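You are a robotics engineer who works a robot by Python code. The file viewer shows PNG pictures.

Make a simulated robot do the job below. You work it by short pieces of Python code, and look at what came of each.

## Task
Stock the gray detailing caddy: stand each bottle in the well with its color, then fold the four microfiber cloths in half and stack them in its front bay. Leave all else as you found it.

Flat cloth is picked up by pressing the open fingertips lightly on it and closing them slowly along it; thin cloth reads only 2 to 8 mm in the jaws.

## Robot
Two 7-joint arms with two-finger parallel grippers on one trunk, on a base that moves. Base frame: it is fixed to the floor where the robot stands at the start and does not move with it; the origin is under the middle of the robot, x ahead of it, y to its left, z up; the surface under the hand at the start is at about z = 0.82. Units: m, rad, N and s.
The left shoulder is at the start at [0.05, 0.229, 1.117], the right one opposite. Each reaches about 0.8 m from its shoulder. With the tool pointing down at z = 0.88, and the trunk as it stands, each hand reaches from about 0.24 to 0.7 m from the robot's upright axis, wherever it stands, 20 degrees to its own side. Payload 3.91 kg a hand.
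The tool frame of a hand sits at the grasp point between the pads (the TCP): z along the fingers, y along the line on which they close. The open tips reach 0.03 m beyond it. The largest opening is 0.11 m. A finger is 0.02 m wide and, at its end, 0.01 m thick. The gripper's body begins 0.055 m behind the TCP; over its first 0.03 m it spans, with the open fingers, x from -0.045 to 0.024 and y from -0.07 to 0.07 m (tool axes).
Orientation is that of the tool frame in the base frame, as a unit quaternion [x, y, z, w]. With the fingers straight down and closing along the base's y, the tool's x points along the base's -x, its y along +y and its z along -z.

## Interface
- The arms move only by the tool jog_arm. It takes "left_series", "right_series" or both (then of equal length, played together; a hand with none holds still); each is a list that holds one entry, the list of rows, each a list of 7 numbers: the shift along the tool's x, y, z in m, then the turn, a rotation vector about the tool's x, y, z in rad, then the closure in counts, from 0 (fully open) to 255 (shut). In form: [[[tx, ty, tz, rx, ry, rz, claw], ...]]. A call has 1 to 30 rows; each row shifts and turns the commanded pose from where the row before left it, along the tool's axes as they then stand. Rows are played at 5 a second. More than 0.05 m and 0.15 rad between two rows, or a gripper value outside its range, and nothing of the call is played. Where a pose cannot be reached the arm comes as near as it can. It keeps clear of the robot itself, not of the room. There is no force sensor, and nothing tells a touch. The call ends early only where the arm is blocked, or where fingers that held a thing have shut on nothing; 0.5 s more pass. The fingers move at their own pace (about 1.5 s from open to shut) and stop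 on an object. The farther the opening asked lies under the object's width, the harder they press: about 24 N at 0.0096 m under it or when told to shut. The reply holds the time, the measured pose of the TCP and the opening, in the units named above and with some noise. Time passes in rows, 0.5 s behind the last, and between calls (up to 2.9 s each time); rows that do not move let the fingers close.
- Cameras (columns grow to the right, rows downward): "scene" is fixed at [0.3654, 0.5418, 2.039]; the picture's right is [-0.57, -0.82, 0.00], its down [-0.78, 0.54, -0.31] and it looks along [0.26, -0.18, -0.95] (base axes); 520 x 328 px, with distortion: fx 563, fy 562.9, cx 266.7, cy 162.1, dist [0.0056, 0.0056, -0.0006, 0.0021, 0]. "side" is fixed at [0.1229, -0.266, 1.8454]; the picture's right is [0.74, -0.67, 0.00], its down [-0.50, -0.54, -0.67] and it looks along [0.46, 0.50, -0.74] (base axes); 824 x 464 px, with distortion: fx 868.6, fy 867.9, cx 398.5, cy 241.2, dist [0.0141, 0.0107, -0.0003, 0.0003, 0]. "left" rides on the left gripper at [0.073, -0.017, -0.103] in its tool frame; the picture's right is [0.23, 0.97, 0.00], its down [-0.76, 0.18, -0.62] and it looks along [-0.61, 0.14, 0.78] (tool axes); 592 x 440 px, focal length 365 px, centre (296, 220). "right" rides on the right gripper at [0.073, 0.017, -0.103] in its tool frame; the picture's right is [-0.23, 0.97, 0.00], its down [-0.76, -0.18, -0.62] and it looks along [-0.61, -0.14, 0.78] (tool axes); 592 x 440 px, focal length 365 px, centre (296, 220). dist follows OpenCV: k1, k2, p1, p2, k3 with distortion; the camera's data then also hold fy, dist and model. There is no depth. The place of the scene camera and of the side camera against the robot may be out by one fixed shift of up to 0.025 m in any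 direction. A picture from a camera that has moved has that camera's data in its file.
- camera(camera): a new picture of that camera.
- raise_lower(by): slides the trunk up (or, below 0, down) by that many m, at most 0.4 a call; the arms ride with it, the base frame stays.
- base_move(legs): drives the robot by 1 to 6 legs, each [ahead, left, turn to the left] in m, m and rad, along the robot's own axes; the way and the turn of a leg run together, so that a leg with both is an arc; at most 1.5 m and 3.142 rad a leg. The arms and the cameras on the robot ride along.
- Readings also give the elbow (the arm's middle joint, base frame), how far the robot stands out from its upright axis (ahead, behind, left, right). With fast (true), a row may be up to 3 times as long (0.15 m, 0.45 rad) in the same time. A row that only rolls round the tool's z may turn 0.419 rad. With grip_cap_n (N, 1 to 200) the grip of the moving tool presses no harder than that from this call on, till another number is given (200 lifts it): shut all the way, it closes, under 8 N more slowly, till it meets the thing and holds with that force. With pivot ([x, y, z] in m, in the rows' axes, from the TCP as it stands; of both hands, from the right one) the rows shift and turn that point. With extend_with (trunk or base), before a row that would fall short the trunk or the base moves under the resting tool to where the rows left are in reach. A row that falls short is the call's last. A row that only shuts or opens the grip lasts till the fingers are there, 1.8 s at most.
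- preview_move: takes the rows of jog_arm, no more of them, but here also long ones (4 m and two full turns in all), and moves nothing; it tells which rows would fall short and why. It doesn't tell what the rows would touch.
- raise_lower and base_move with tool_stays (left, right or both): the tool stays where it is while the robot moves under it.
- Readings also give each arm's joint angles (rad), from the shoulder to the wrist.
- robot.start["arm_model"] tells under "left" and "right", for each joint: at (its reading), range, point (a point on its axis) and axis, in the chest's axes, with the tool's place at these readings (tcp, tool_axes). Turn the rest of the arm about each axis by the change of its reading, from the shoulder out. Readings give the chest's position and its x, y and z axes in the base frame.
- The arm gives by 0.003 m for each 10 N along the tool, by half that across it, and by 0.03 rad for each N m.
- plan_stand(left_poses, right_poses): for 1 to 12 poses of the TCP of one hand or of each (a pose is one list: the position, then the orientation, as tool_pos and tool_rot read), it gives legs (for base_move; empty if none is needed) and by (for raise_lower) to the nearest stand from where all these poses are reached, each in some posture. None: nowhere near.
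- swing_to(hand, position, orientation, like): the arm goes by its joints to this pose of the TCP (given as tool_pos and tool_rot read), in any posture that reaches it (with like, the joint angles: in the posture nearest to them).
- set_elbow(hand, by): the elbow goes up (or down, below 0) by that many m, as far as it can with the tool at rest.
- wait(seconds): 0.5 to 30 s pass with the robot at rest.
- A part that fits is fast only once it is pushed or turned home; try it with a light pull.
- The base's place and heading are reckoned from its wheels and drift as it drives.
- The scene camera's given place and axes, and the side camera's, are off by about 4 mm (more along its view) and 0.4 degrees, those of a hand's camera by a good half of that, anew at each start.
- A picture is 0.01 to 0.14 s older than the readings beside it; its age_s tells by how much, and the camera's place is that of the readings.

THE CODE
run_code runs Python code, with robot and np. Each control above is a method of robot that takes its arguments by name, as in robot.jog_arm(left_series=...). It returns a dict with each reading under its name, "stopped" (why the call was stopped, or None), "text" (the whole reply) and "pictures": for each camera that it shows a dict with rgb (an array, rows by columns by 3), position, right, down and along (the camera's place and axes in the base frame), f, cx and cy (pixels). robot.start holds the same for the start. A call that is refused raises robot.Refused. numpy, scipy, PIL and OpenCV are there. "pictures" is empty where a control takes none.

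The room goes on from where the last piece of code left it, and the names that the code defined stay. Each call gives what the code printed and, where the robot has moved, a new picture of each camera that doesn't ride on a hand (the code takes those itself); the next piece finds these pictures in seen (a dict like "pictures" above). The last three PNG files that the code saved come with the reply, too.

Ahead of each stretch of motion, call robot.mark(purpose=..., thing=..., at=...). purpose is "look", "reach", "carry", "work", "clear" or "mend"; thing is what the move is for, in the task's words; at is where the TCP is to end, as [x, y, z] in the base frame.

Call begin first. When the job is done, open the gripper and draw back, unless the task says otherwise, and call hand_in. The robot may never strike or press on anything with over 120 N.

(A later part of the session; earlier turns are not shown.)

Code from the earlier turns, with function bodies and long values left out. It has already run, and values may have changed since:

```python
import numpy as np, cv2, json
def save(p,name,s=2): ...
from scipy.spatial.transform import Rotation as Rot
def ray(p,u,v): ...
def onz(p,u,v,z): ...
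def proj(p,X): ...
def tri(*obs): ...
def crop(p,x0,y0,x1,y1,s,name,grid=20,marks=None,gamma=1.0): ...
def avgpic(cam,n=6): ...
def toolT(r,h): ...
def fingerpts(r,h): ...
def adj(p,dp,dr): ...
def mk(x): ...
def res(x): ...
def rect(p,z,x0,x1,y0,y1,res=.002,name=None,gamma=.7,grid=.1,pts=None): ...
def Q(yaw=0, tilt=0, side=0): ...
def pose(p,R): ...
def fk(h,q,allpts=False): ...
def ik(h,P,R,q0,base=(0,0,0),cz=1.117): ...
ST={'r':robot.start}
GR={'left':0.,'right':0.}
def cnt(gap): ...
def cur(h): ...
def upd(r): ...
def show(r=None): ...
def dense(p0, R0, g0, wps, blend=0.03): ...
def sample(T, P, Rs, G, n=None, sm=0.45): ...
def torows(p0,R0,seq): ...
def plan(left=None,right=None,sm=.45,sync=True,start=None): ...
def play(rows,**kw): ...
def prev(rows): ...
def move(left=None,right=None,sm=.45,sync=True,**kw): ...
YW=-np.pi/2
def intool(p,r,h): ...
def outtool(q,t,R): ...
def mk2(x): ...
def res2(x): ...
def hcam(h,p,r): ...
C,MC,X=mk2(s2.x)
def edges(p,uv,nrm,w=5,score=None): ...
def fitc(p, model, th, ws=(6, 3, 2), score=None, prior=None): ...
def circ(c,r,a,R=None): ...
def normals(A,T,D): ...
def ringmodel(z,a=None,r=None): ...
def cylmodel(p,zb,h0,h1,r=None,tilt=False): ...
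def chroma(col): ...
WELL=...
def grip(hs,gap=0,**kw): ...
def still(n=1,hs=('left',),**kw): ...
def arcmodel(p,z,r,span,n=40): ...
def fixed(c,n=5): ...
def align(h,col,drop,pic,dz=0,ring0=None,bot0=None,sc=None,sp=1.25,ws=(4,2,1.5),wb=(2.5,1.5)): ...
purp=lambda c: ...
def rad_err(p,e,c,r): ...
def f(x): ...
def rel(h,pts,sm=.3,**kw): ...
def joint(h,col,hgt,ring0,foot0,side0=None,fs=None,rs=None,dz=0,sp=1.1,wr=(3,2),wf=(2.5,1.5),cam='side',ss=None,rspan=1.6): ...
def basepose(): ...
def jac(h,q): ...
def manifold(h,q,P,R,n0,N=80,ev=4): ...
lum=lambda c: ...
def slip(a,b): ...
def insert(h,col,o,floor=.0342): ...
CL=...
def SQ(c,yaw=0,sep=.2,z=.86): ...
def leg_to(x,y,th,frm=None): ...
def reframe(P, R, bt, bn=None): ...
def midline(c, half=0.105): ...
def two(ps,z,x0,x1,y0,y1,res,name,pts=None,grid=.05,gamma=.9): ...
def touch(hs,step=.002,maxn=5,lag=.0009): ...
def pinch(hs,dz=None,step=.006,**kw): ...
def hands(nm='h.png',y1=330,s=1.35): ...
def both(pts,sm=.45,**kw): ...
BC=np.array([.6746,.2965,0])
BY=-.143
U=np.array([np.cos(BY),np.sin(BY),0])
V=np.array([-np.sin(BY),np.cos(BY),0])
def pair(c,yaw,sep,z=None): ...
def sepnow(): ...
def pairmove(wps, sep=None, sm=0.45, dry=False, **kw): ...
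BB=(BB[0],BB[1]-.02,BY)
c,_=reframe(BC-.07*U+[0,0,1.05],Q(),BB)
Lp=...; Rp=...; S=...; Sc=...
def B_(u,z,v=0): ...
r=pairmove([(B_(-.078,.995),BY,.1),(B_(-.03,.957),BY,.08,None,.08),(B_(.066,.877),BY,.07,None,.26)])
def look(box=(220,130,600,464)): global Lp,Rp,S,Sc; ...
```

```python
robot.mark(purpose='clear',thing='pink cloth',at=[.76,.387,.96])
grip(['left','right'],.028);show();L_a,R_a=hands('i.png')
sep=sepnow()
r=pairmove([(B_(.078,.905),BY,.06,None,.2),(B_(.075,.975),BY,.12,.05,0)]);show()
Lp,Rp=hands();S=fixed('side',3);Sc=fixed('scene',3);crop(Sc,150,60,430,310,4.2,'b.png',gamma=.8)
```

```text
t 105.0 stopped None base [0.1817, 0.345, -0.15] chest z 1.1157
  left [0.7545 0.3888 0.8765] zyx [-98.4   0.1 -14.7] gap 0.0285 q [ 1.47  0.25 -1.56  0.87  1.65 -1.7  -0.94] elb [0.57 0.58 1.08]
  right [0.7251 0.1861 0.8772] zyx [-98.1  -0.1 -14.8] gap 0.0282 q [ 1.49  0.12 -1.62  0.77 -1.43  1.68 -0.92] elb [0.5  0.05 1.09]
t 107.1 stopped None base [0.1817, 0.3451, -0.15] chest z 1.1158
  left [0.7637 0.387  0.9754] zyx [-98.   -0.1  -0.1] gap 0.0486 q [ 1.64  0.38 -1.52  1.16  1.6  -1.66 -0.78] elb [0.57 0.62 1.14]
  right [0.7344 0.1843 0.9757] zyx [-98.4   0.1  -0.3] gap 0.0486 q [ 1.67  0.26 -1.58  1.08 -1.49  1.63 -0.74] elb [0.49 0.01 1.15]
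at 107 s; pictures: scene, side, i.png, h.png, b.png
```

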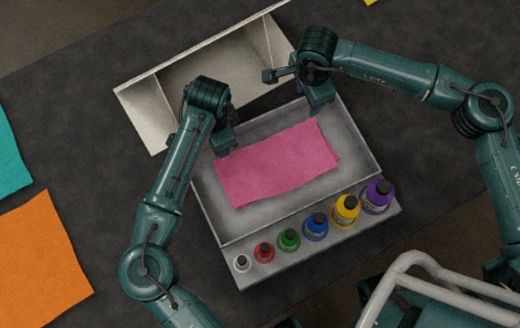

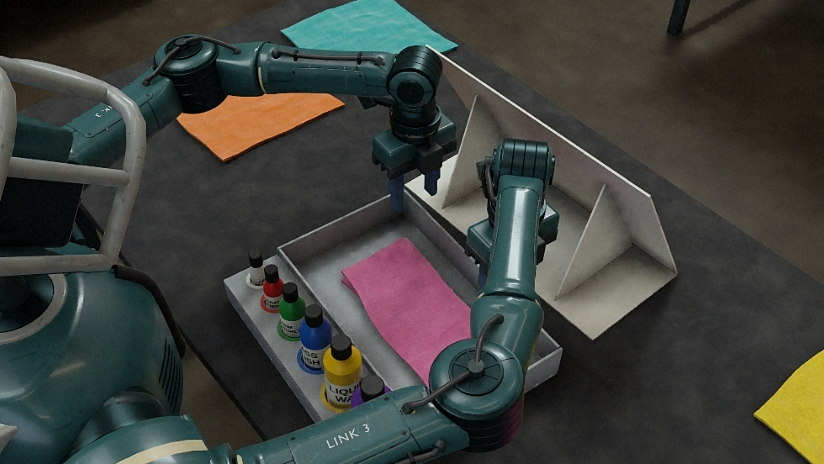

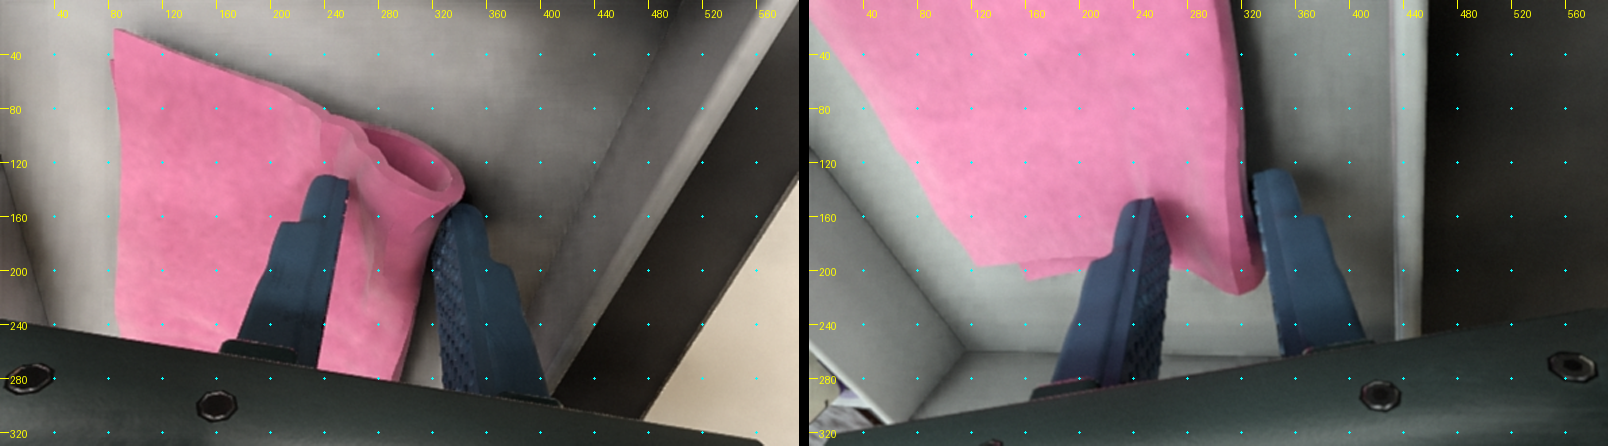

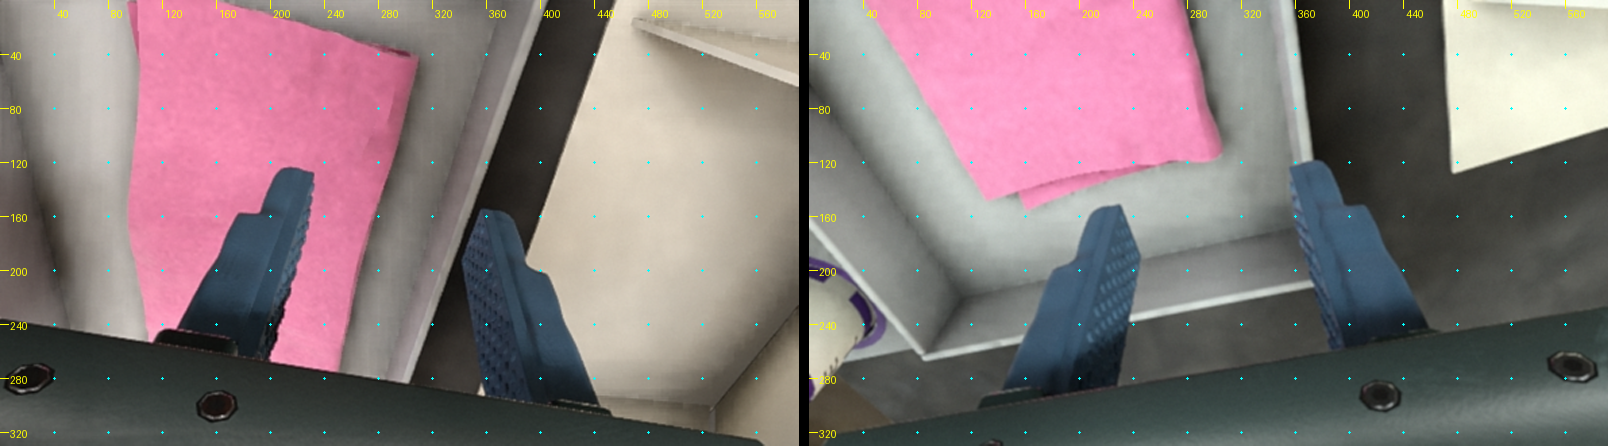

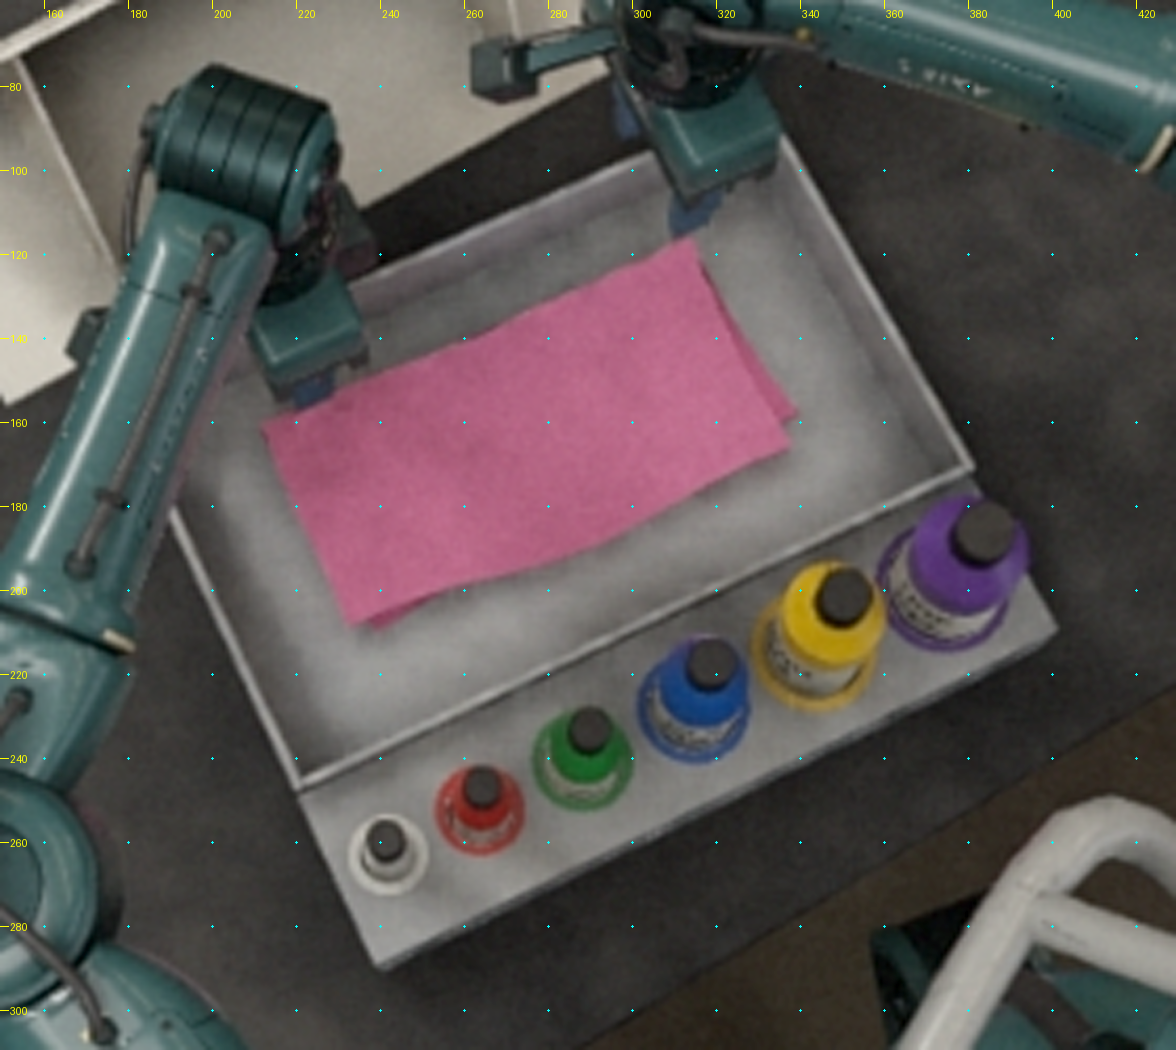

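```python
Spink=Sc
oc=CL['orange'];gl,gr,yaw=midline(oc,.103);print(gl,gr,yaw)
BT=(.245,.80,-.06)
for h,g in(('left',gl),('right',gr)):
    for z in(.855,.975): print(h,ik(h,[g[0],g[1],z],Q(YW+yaw),np.array(ST['r'][h+'_joint angles']),BT))
robot.mark(purpose='reach',thing='orange cloth',at=[float(gl[0]),float(gl[1]),.856])
r=upd(robot.base_move(legs=[leg_to(*BT)]));show()
if not r['stopped']:
    c=(gl+gr)/2;c[2]=.965
    pairmove([(c,yaw,.15,.05)],sep=.206);show()
    Lp,Rp=hands()
    two([Lp,Rp],.830,.62,1.02,.69,1.07,.00055,'a.png',pts=[cur('left')[0],cur('right')[0]])
```

```text
[0.8102 0.9851 0.829 ] [0.7973 0.7795 0.8291] -0.06292475444315482
left (array([ 1.4472,  0.6219, -1.6016,  1.3085,  1.4998, -1.4457, -0.8808]), np.float64(4.063241776763766e-07), np.float64(1.4642683222199306e-06))
left (array([ 1.636 ,  0.6295, -1.5213,  1.3251,  1.6006, -1.6688, -0.8751]), np.float64(3.809687390099937e-07), np.float64(8.404983664900915e-07))
right (array([ 1.4746,  0.0143, -1.6645,  0.9377, -1.5924,  1.4375, -0.6386]), np.float64(5.144809505860694e-07), np.float64(5.309499049158975e-07))
right (array([ 1.6692,  0.0246, -1.5771,  0.9588, -1.4879,  1.6242, -0.6318]), np.float64(4.0298894507729675e-07), np.float64(8.805000257031487e-07))
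t 111.7 stopped None base [0.2456, 0.7911, -0.057] chest z 1.1159
  left [0.821  0.8881 0.9753] zyx [-93.1  -0.1  -0.2] gap 0.0486 q [ 1.64  0.38 -1.52  1.16  1.6  -1.66 -0.78] elb [0.61 1.1  1.14]
  right [0.8092 0.6834 0.9747] zyx [-93.3   0.2  -0.2] gap 0.0486 q [ 1.67  0.26 -1.58  1.09 -1.49  1.63 -0.74] elb [0.58 0.49 1.15]
t 113.3 stopped None base [0.2456, 0.7912, -0.057] chest z 1.1159
  left [0.8101 0.9861 0.9646] zyx [-93.6  -0.2  -0.1] gap 0.0486 q [ 1.6   0.64 -1.5   1.33  1.58 -1.67 -0.88] elb [0.58 1.18 1.13]
  right [0.7969 0.78   0.9654] zyx [-93.3   0.2  -0.2] gap 0.0486 q [ 1.66  0.02 -1.58  0.96 -1.5   1.61 -0.63] elb [0.59 0.56 1.14]
at 113 s; pictures: scene, side, h.png, a.png
```

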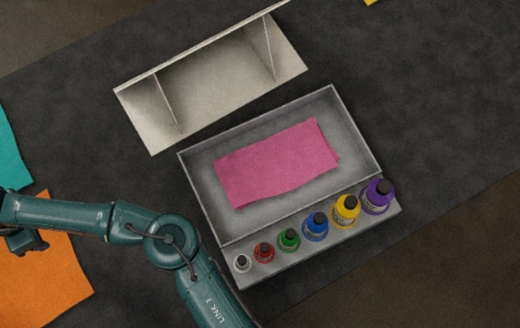

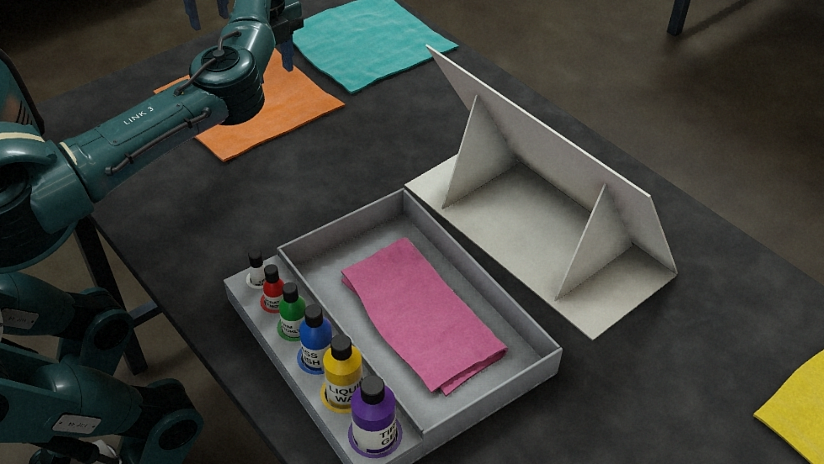

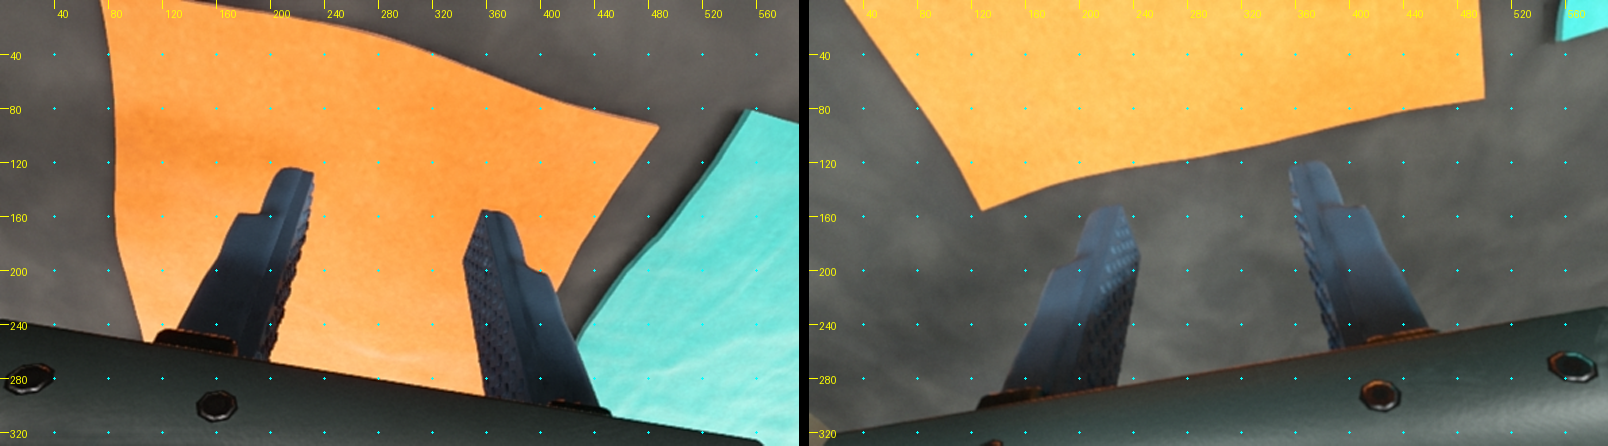

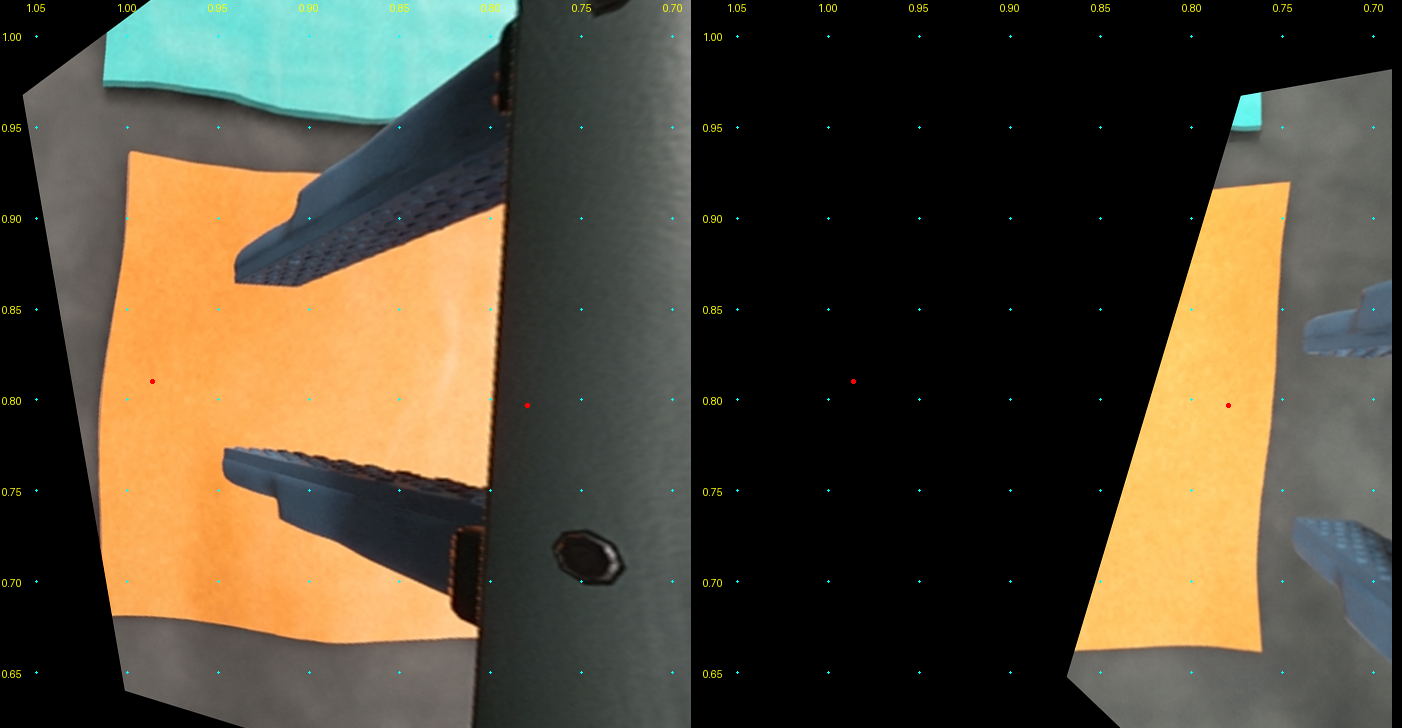

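```python
def press(gl,gr,yaw,z=.8545,tilt=0):
    RQ=Rot.from_euler('z',yaw)*Q(YW);G={'left':np.array([gl[0],gl[1],z]),'right':np.array([gr[0],gr[1],z])}
    rows=plan(**{h:[(g+[0,0,.025],RQ,.05,.13),(g,None,None,.04)] for h,g in G.items()});t=prev(rows)
    if not t.startswith('every'): print(t);return False
    play(rows)
    for i in range(4):
        lag={h:cur(h)[0][2]-G[h][2] for h in G};print({h:(cur(h)[0],round(l,4)) for h,l in lag.items()})
        act=[h for h in G if lag[h]<.0011]
        if not act:return True
        play({h:[[0,0,.0018,0,0,0,GR[h]]] for h in act})
        for h in act:G[h][2]-=.0018
    return False
if press((.8065,.989),(.788,.781),-.085):
    robot.mark(purpose='work',thing='orange cloth',at=[.8065,.989,.855])
    pinch(['left','right'],step=.008);show();Lp,Rp=hands()
```

```text
{'left': (array([0.8066, 0.9885, 0.8556]), np.float64(0.0011)), 'right': (array([0.7886, 0.7802, 0.8562]), np.float64(0.0017))}
{'left': (array([0.8065, 0.9884, 0.8549]), np.float64(0.0022)), 'right': (array([0.7886, 0.7802, 0.8562]), np.float64(0.0017))}
t 120.3 stopped None base [0.2457, 0.7912, -0.057] chest z 1.1165
  left [0.8068 0.9882 0.8549] zyx [-95.1   0.3   0.4] gap 0.0051 q [ 1.44  0.65 -1.58  1.34  1.48 -1.45 -0.9 ] elb [0.58 1.18 1.08]
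  right [0.7885 0.7809 0.8561] zyx [-95.3   0.1   0.2] gap 0.0048 q [ 1.48  0.03 -1.67  1.   -1.6   1.43 -0.56] elb [0.59 0.56 1.09]
at 120 s; pictures: scene, side, h.png
```

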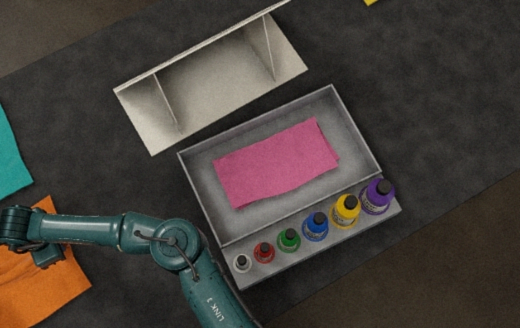

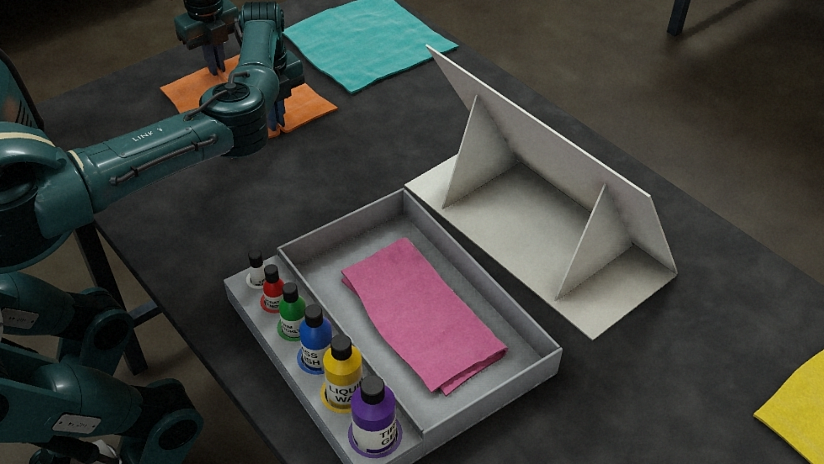

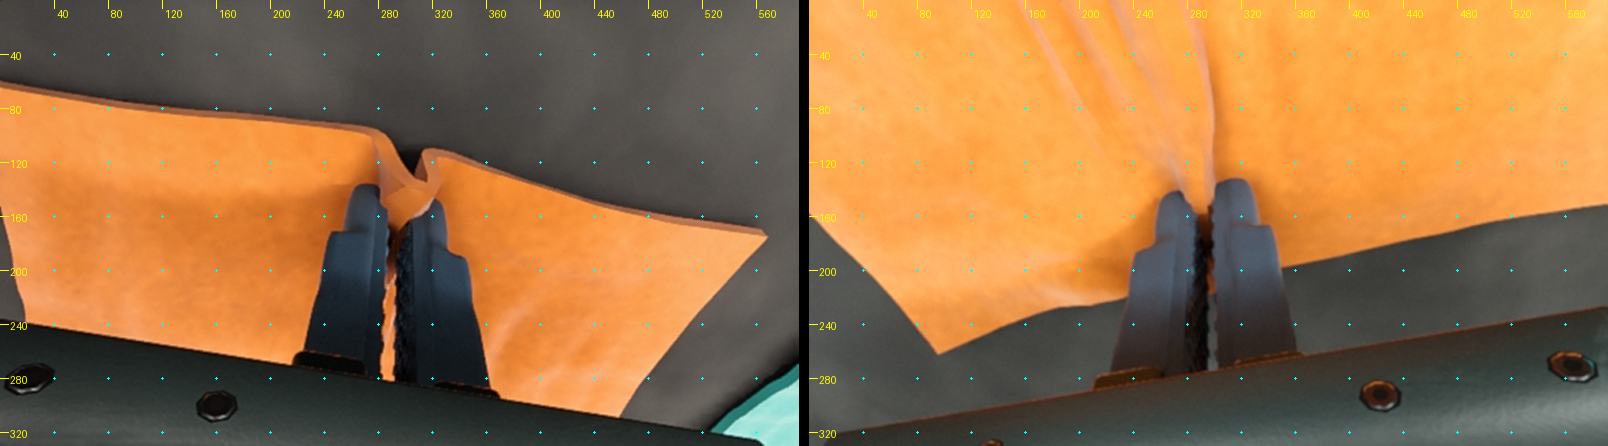

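```python
def centre(): return (cur('left')[0]+cur('right')[0])/2
def yawnow():
    d=cur('left')[0]-cur('right')[0];return np.arctan2(d[1],d[0])-np.pi/2
def liftcarry(dz=0,BBx=None):
    BBx=BBx or BB
    c0=centre();y0=yawnow();y0+=2*np.pi*round((basepose()[2]-y0)/(2*np.pi))
    c,_=reframe(BC-.07*U+[0,0,1.05+dz],Q(),BBx)
    r=pairmove([(c0+[0,0,.02],y0,.05),(c0+[0,0,.135],y0,.13),(c,basepose()[2]+BY-BBx[2],.14)]);show()
    return r is not None and not r['stopped'] and min(r['left_finger_gap'],r['right_finger_gap'])>.0015
robot.mark(purpose='carry',thing='orange cloth',at=[*map(float,(BC+.066*U+.103*V)[:2]),.886])
ok=liftcarry(.004);Lp,Rp=hands('i.png')
if ok:
    r=upd(robot.base_move(legs=[leg_to(*BB)]));show();look()
```

```text
t 123.7 stopped None base [0.2456, 0.7912, -0.057] chest z 1.1159
  left [0.6805 0.8903 1.0531] zyx [-93.2   0.2  -0.4] gap 0.0048 q [ 1.77  0.59 -1.41  1.78  1.8  -1.8  -0.35] elb [0.58 1.16 1.17]
  right [0.6677 0.6825 1.0532] zyx [-93.3  -0.5  -0.1] gap 0.0048 q [ 1.8   0.51 -1.45  1.74 -1.33  1.77 -0.3 ] elb [0.55 0.42 1.18]
t 128.6 stopped None base [0.1798, 0.3535, -0.144] chest z 1.1159
  left [0.6219 0.407  1.0527] zyx [-98.2   0.1  -0.5] gap 0.0048 q [ 1.77  0.59 -1.41  1.78  1.8  -1.8  -0.34] elb [0.55 0.69 1.17]
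  right [0.591  0.2017 1.0531] zyx [-98.3  -0.5  -0.1] gap 0.0048 q [ 1.8   0.5  -1.45  1.74 -1.33  1.77 -0.3 ] elb [ 0.45 -0.05  1.18]
at 129 s; pictures: scene, side, h.png, a.png, b.png
```

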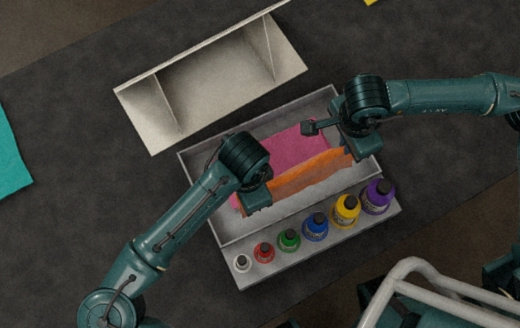

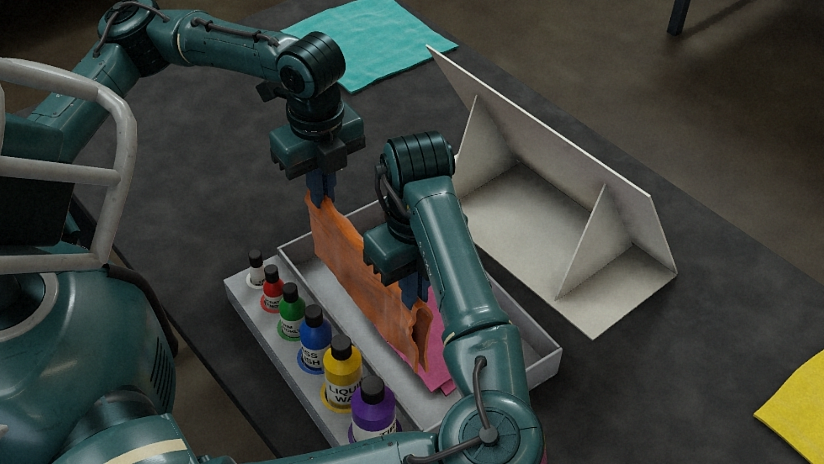

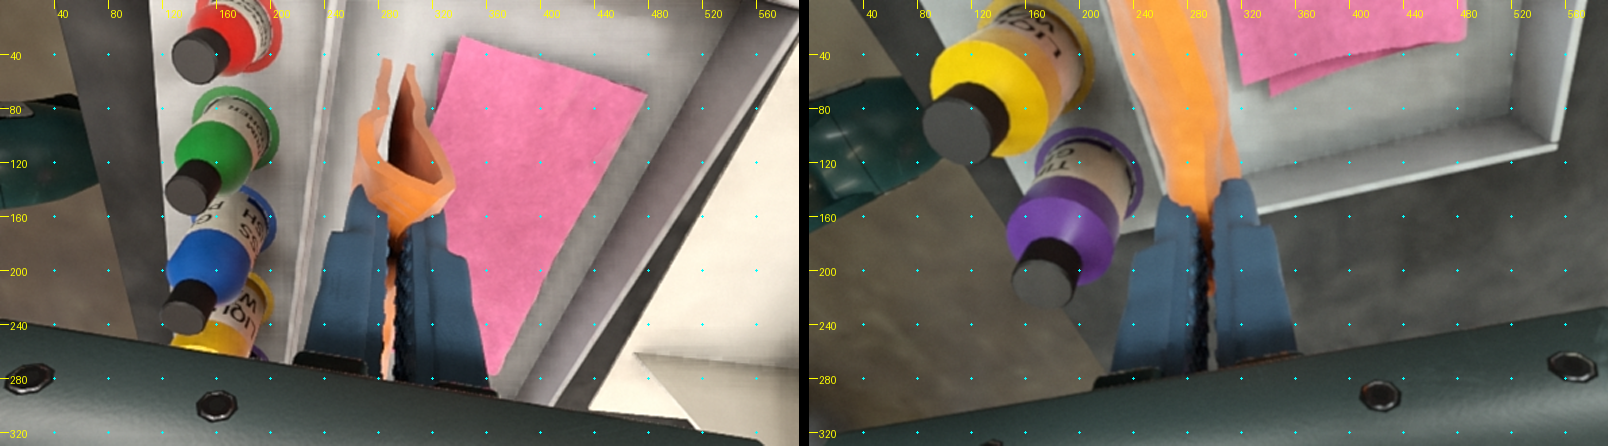

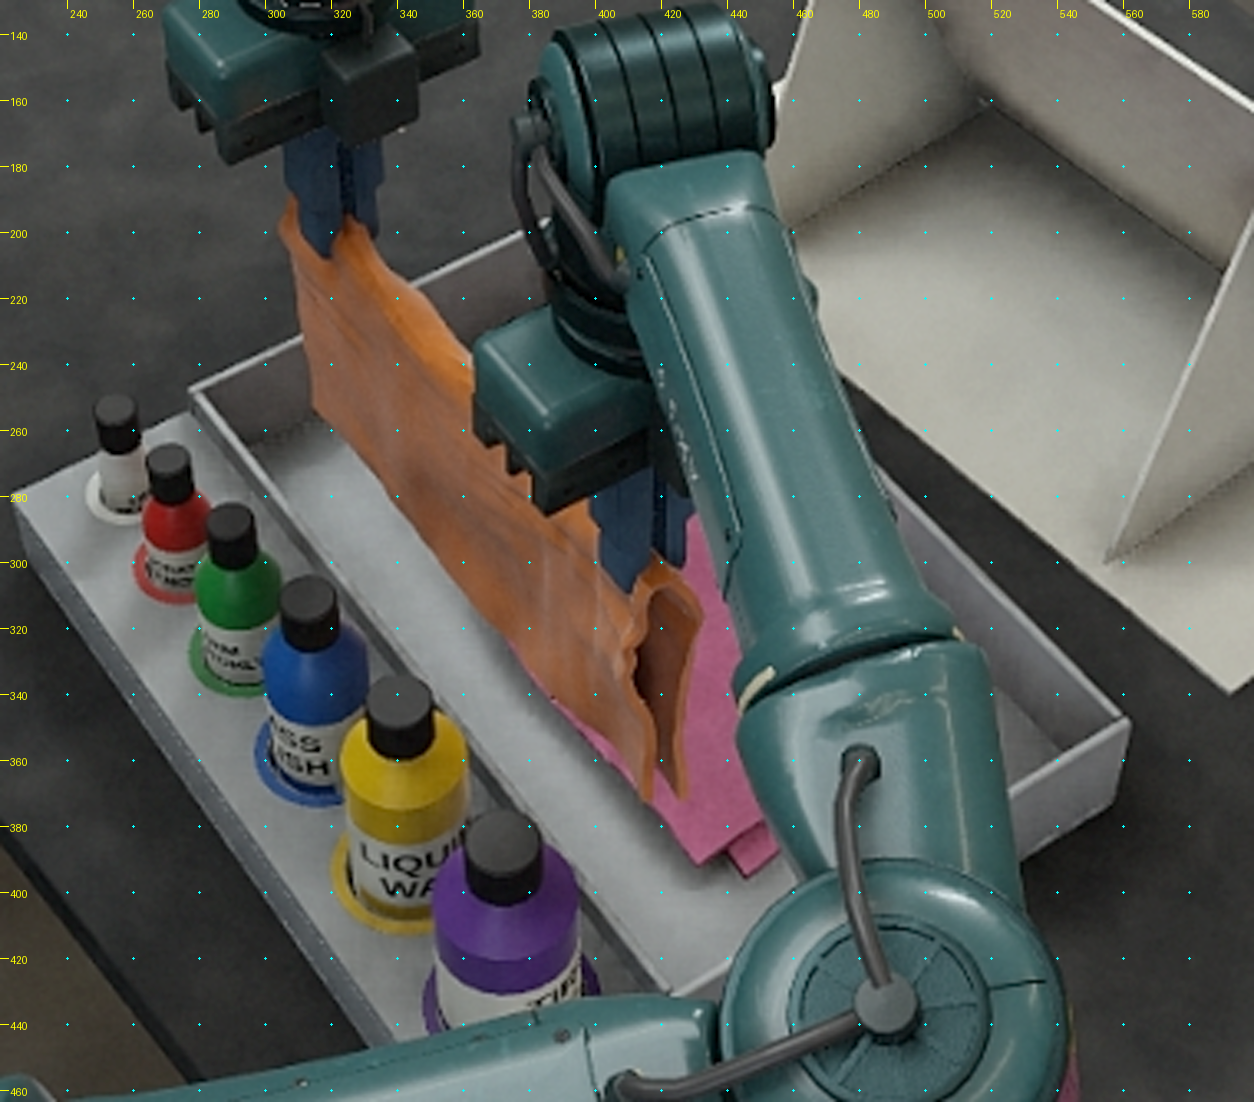

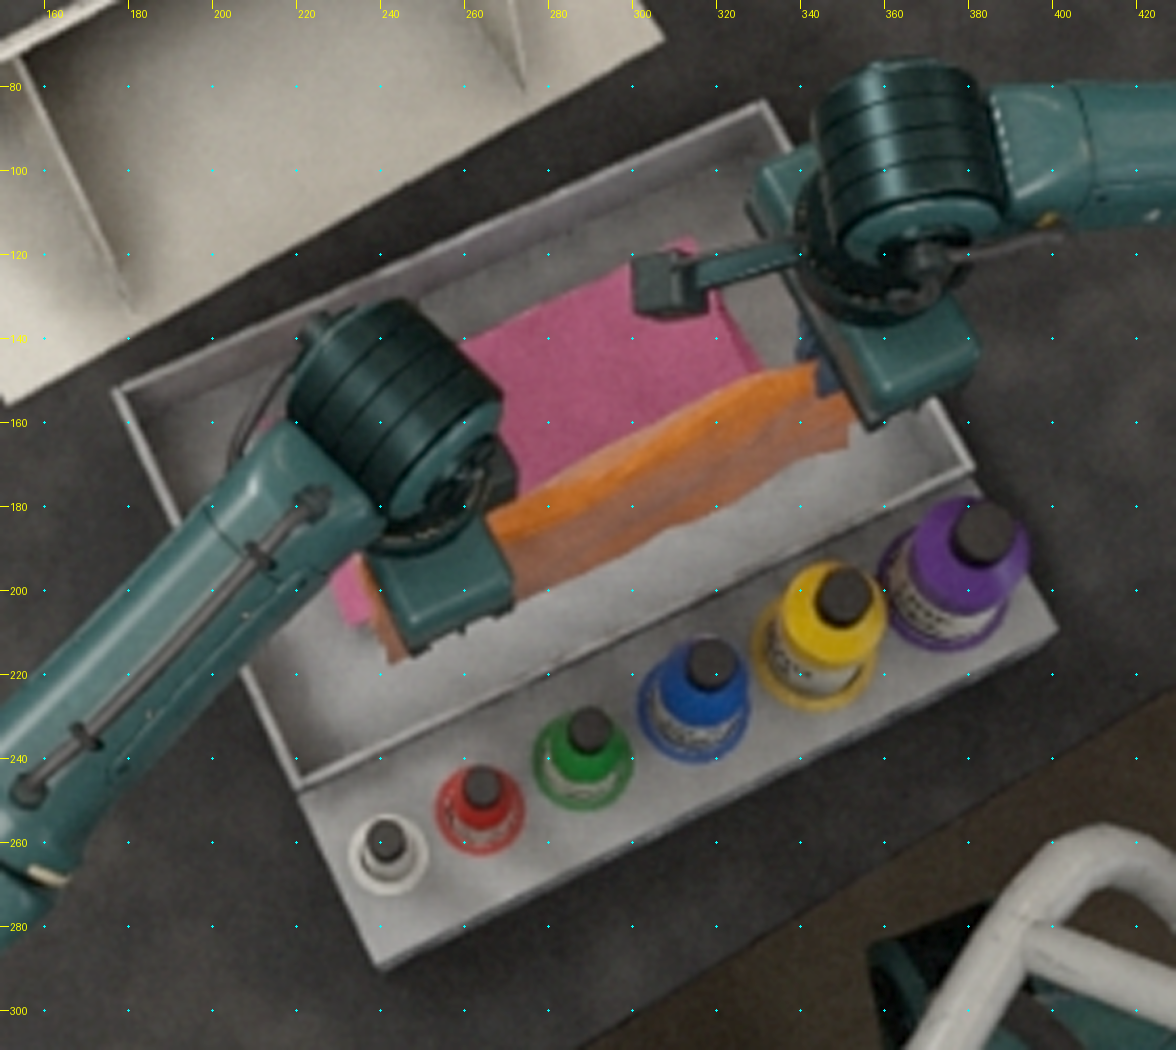

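```python
off=onz(Rp,553,109,.8815)-X['bay_fr'];print('told-room',off,'green cap',onz(Lp,141.5,139,.954)-np.r_[WELL['green'][:2],.954])
def lay(dz,off=(0,0,0),du=0):
    o=np.array([off[0],off[1],0])
    return pairmove([(B_(-.07+du,.997+dz)+o,BY,.1),(B_(-.03+du,.959+dz)+o,BY,.08,None,.08),(B_(.066+du,.877+dz)+o,BY,.07,None,.26)])
def letgo(dz,off=(0,0,0),du=0):
    o=np.array([off[0],off[1],0])
    grip(['left','right'],.028)
    return pairmove([(B_(.078+du,.905+dz)+o,BY,.06,None,.2),(B_(.075+du,.975)+o,BY,.12,.05,0)])
lay(.009);show();look()
```

```text
told-room [ 0.0009  0.0004 -0.0001] green cap [0.0083 0.0008 0.    ]
t 132.9 stopped None base [0.1798, 0.3533, -0.144] chest z 1.1158
  left [0.7547 0.39   0.8857] zyx [-98.1   0.1 -14.7] gap 0.0048 q [ 1.48  0.23 -1.56  0.85  1.66 -1.72 -0.94] elb [0.57 0.58 1.09]
  right [0.7249 0.1836 0.8861] zyx [-98.    0.  -14.6] gap 0.0045 q [ 1.5   0.13 -1.6   0.77 -1.44  1.7  -0.93] elb [0.5  0.05 1.09]
at 133 s; pictures: scene, side, h.png, a.png, b.png
```

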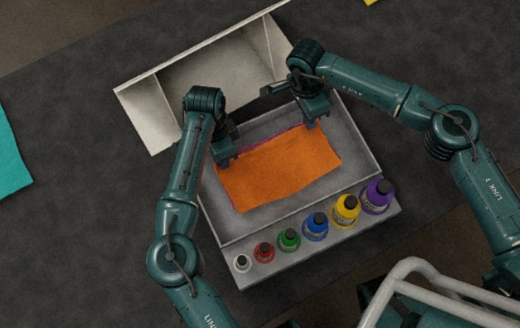

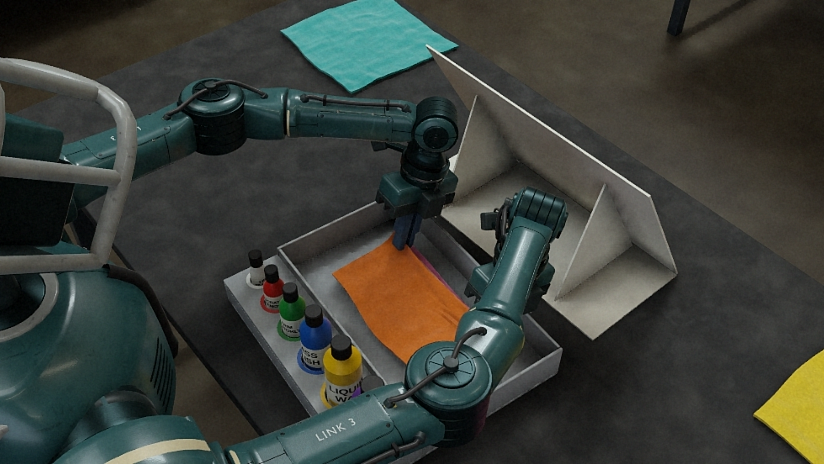

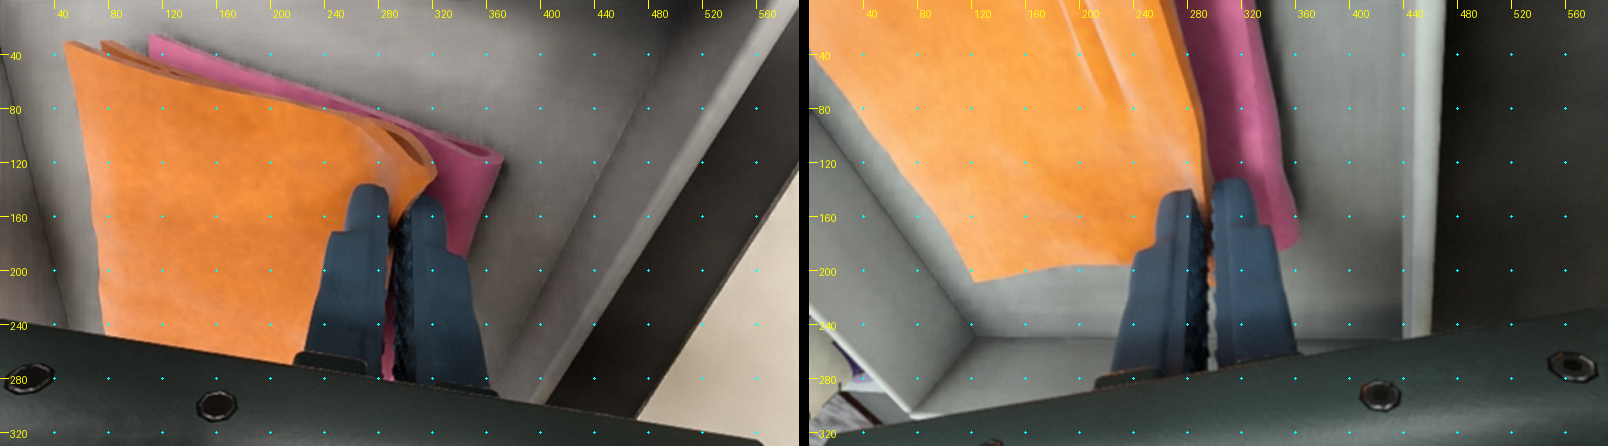

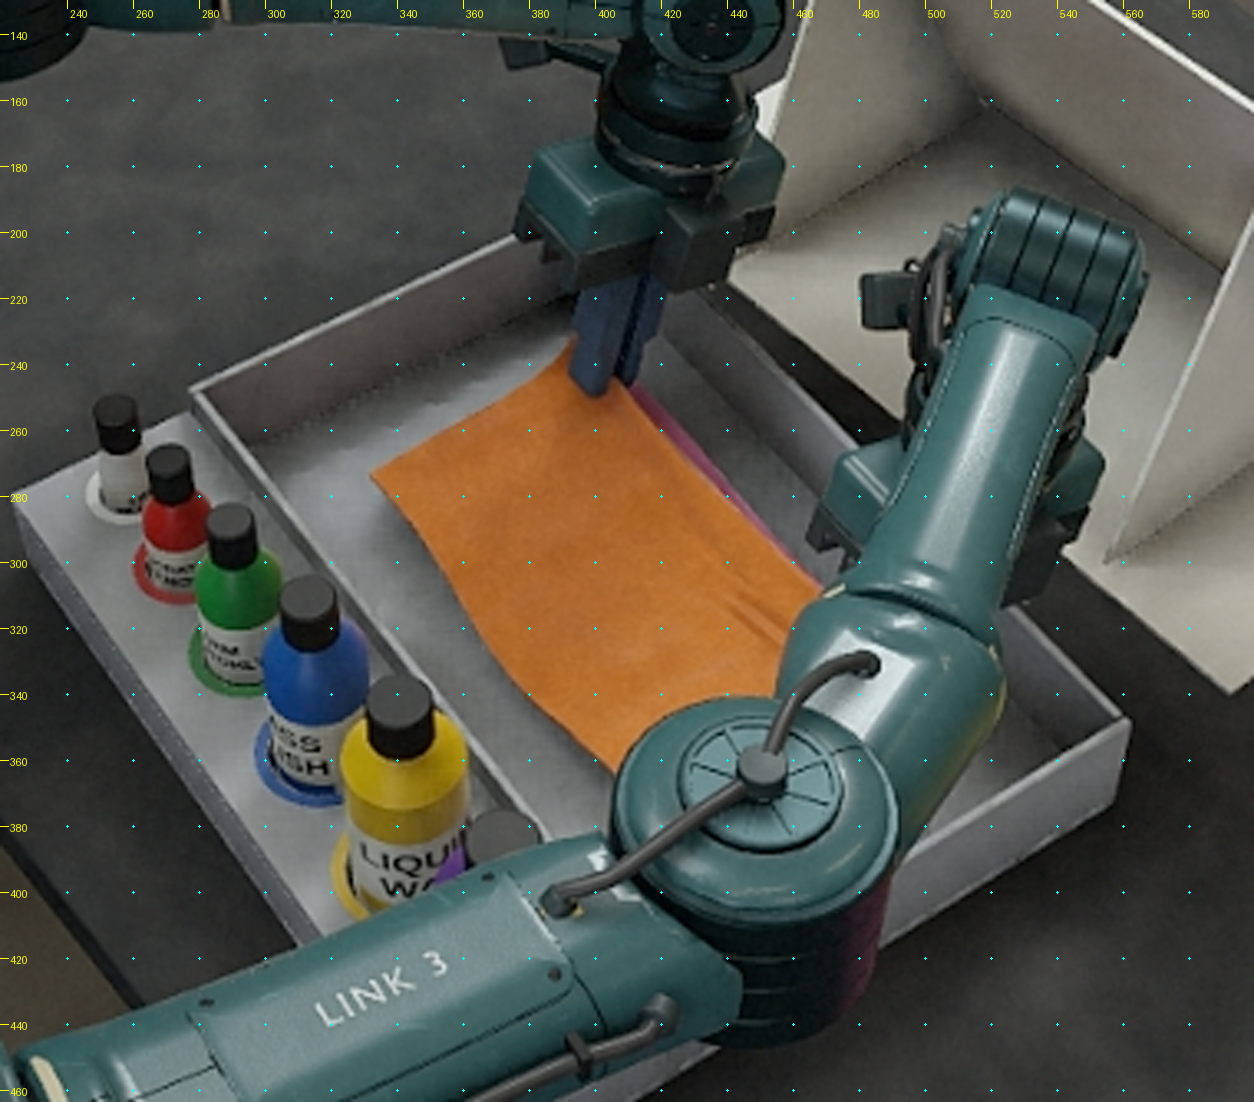

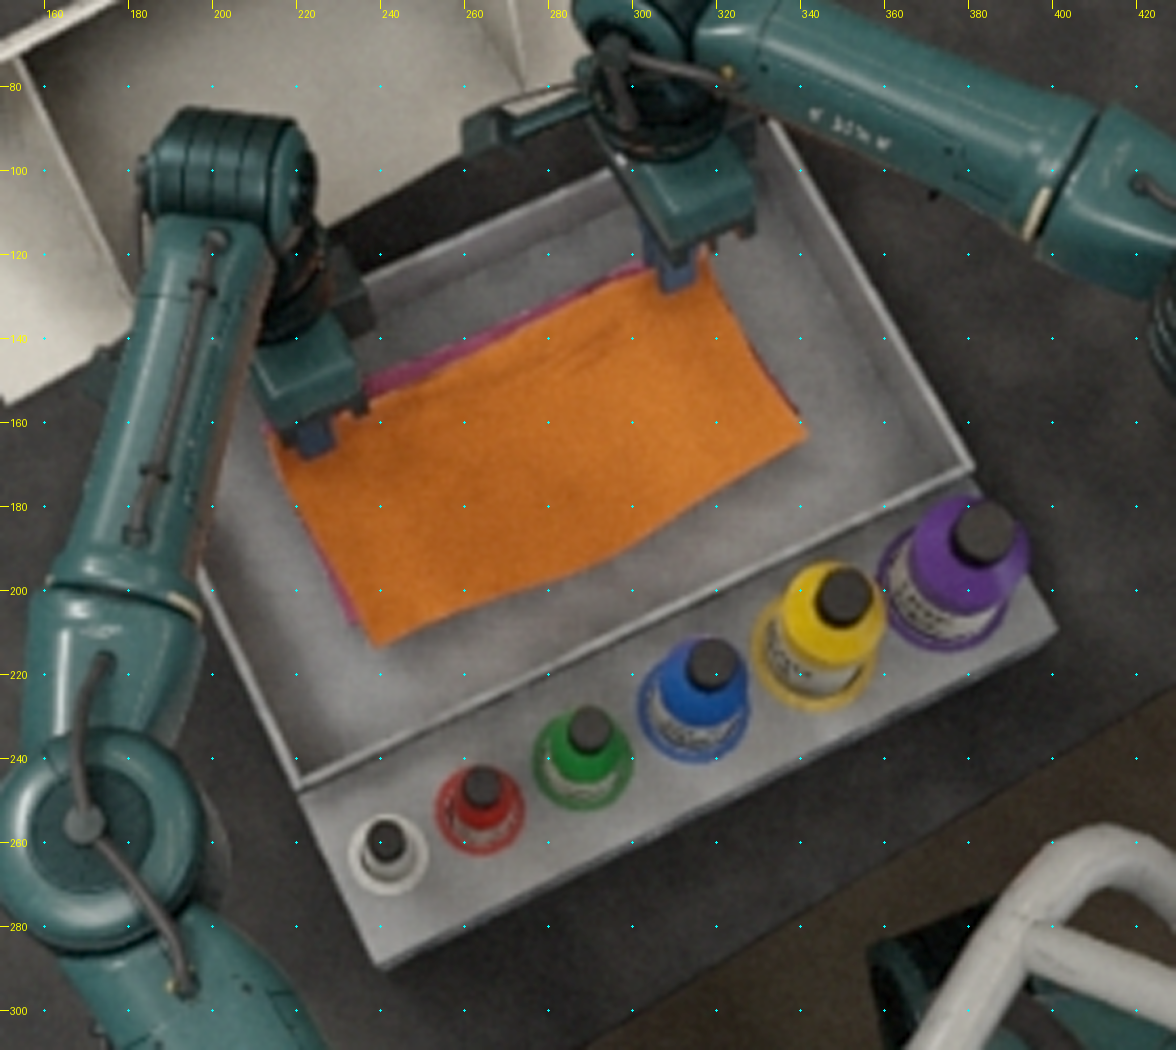

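```python
pairmove([(B_(.075,.885),BY,.04,None,.26)],sm=.2)
robot.mark(purpose='clear',thing='orange cloth',at=[.765,.387,.975])
letgo(.009,du=.006);show();look()
```

```text
t 137.3 stopped None base [0.1798, 0.3533, -0.144] chest z 1.1126
  left [0.7687 0.3882 0.9749] zyx [-98.5  -0.1   0.5] gap 0.051 q [ 1.66  0.35 -1.55  1.12  1.62 -1.65 -0.8 ] elb [0.57 0.62 1.14]
  right [0.7399 0.1825 0.975 ] zyx [-98.   -0.   -0.2] gap 0.051 q [ 1.67  0.24 -1.56  1.03 -1.51  1.65 -0.78] elb [0.49 0.02 1.14]
at 137 s; pictures: scene, side, h.png, a.png, b.png
```

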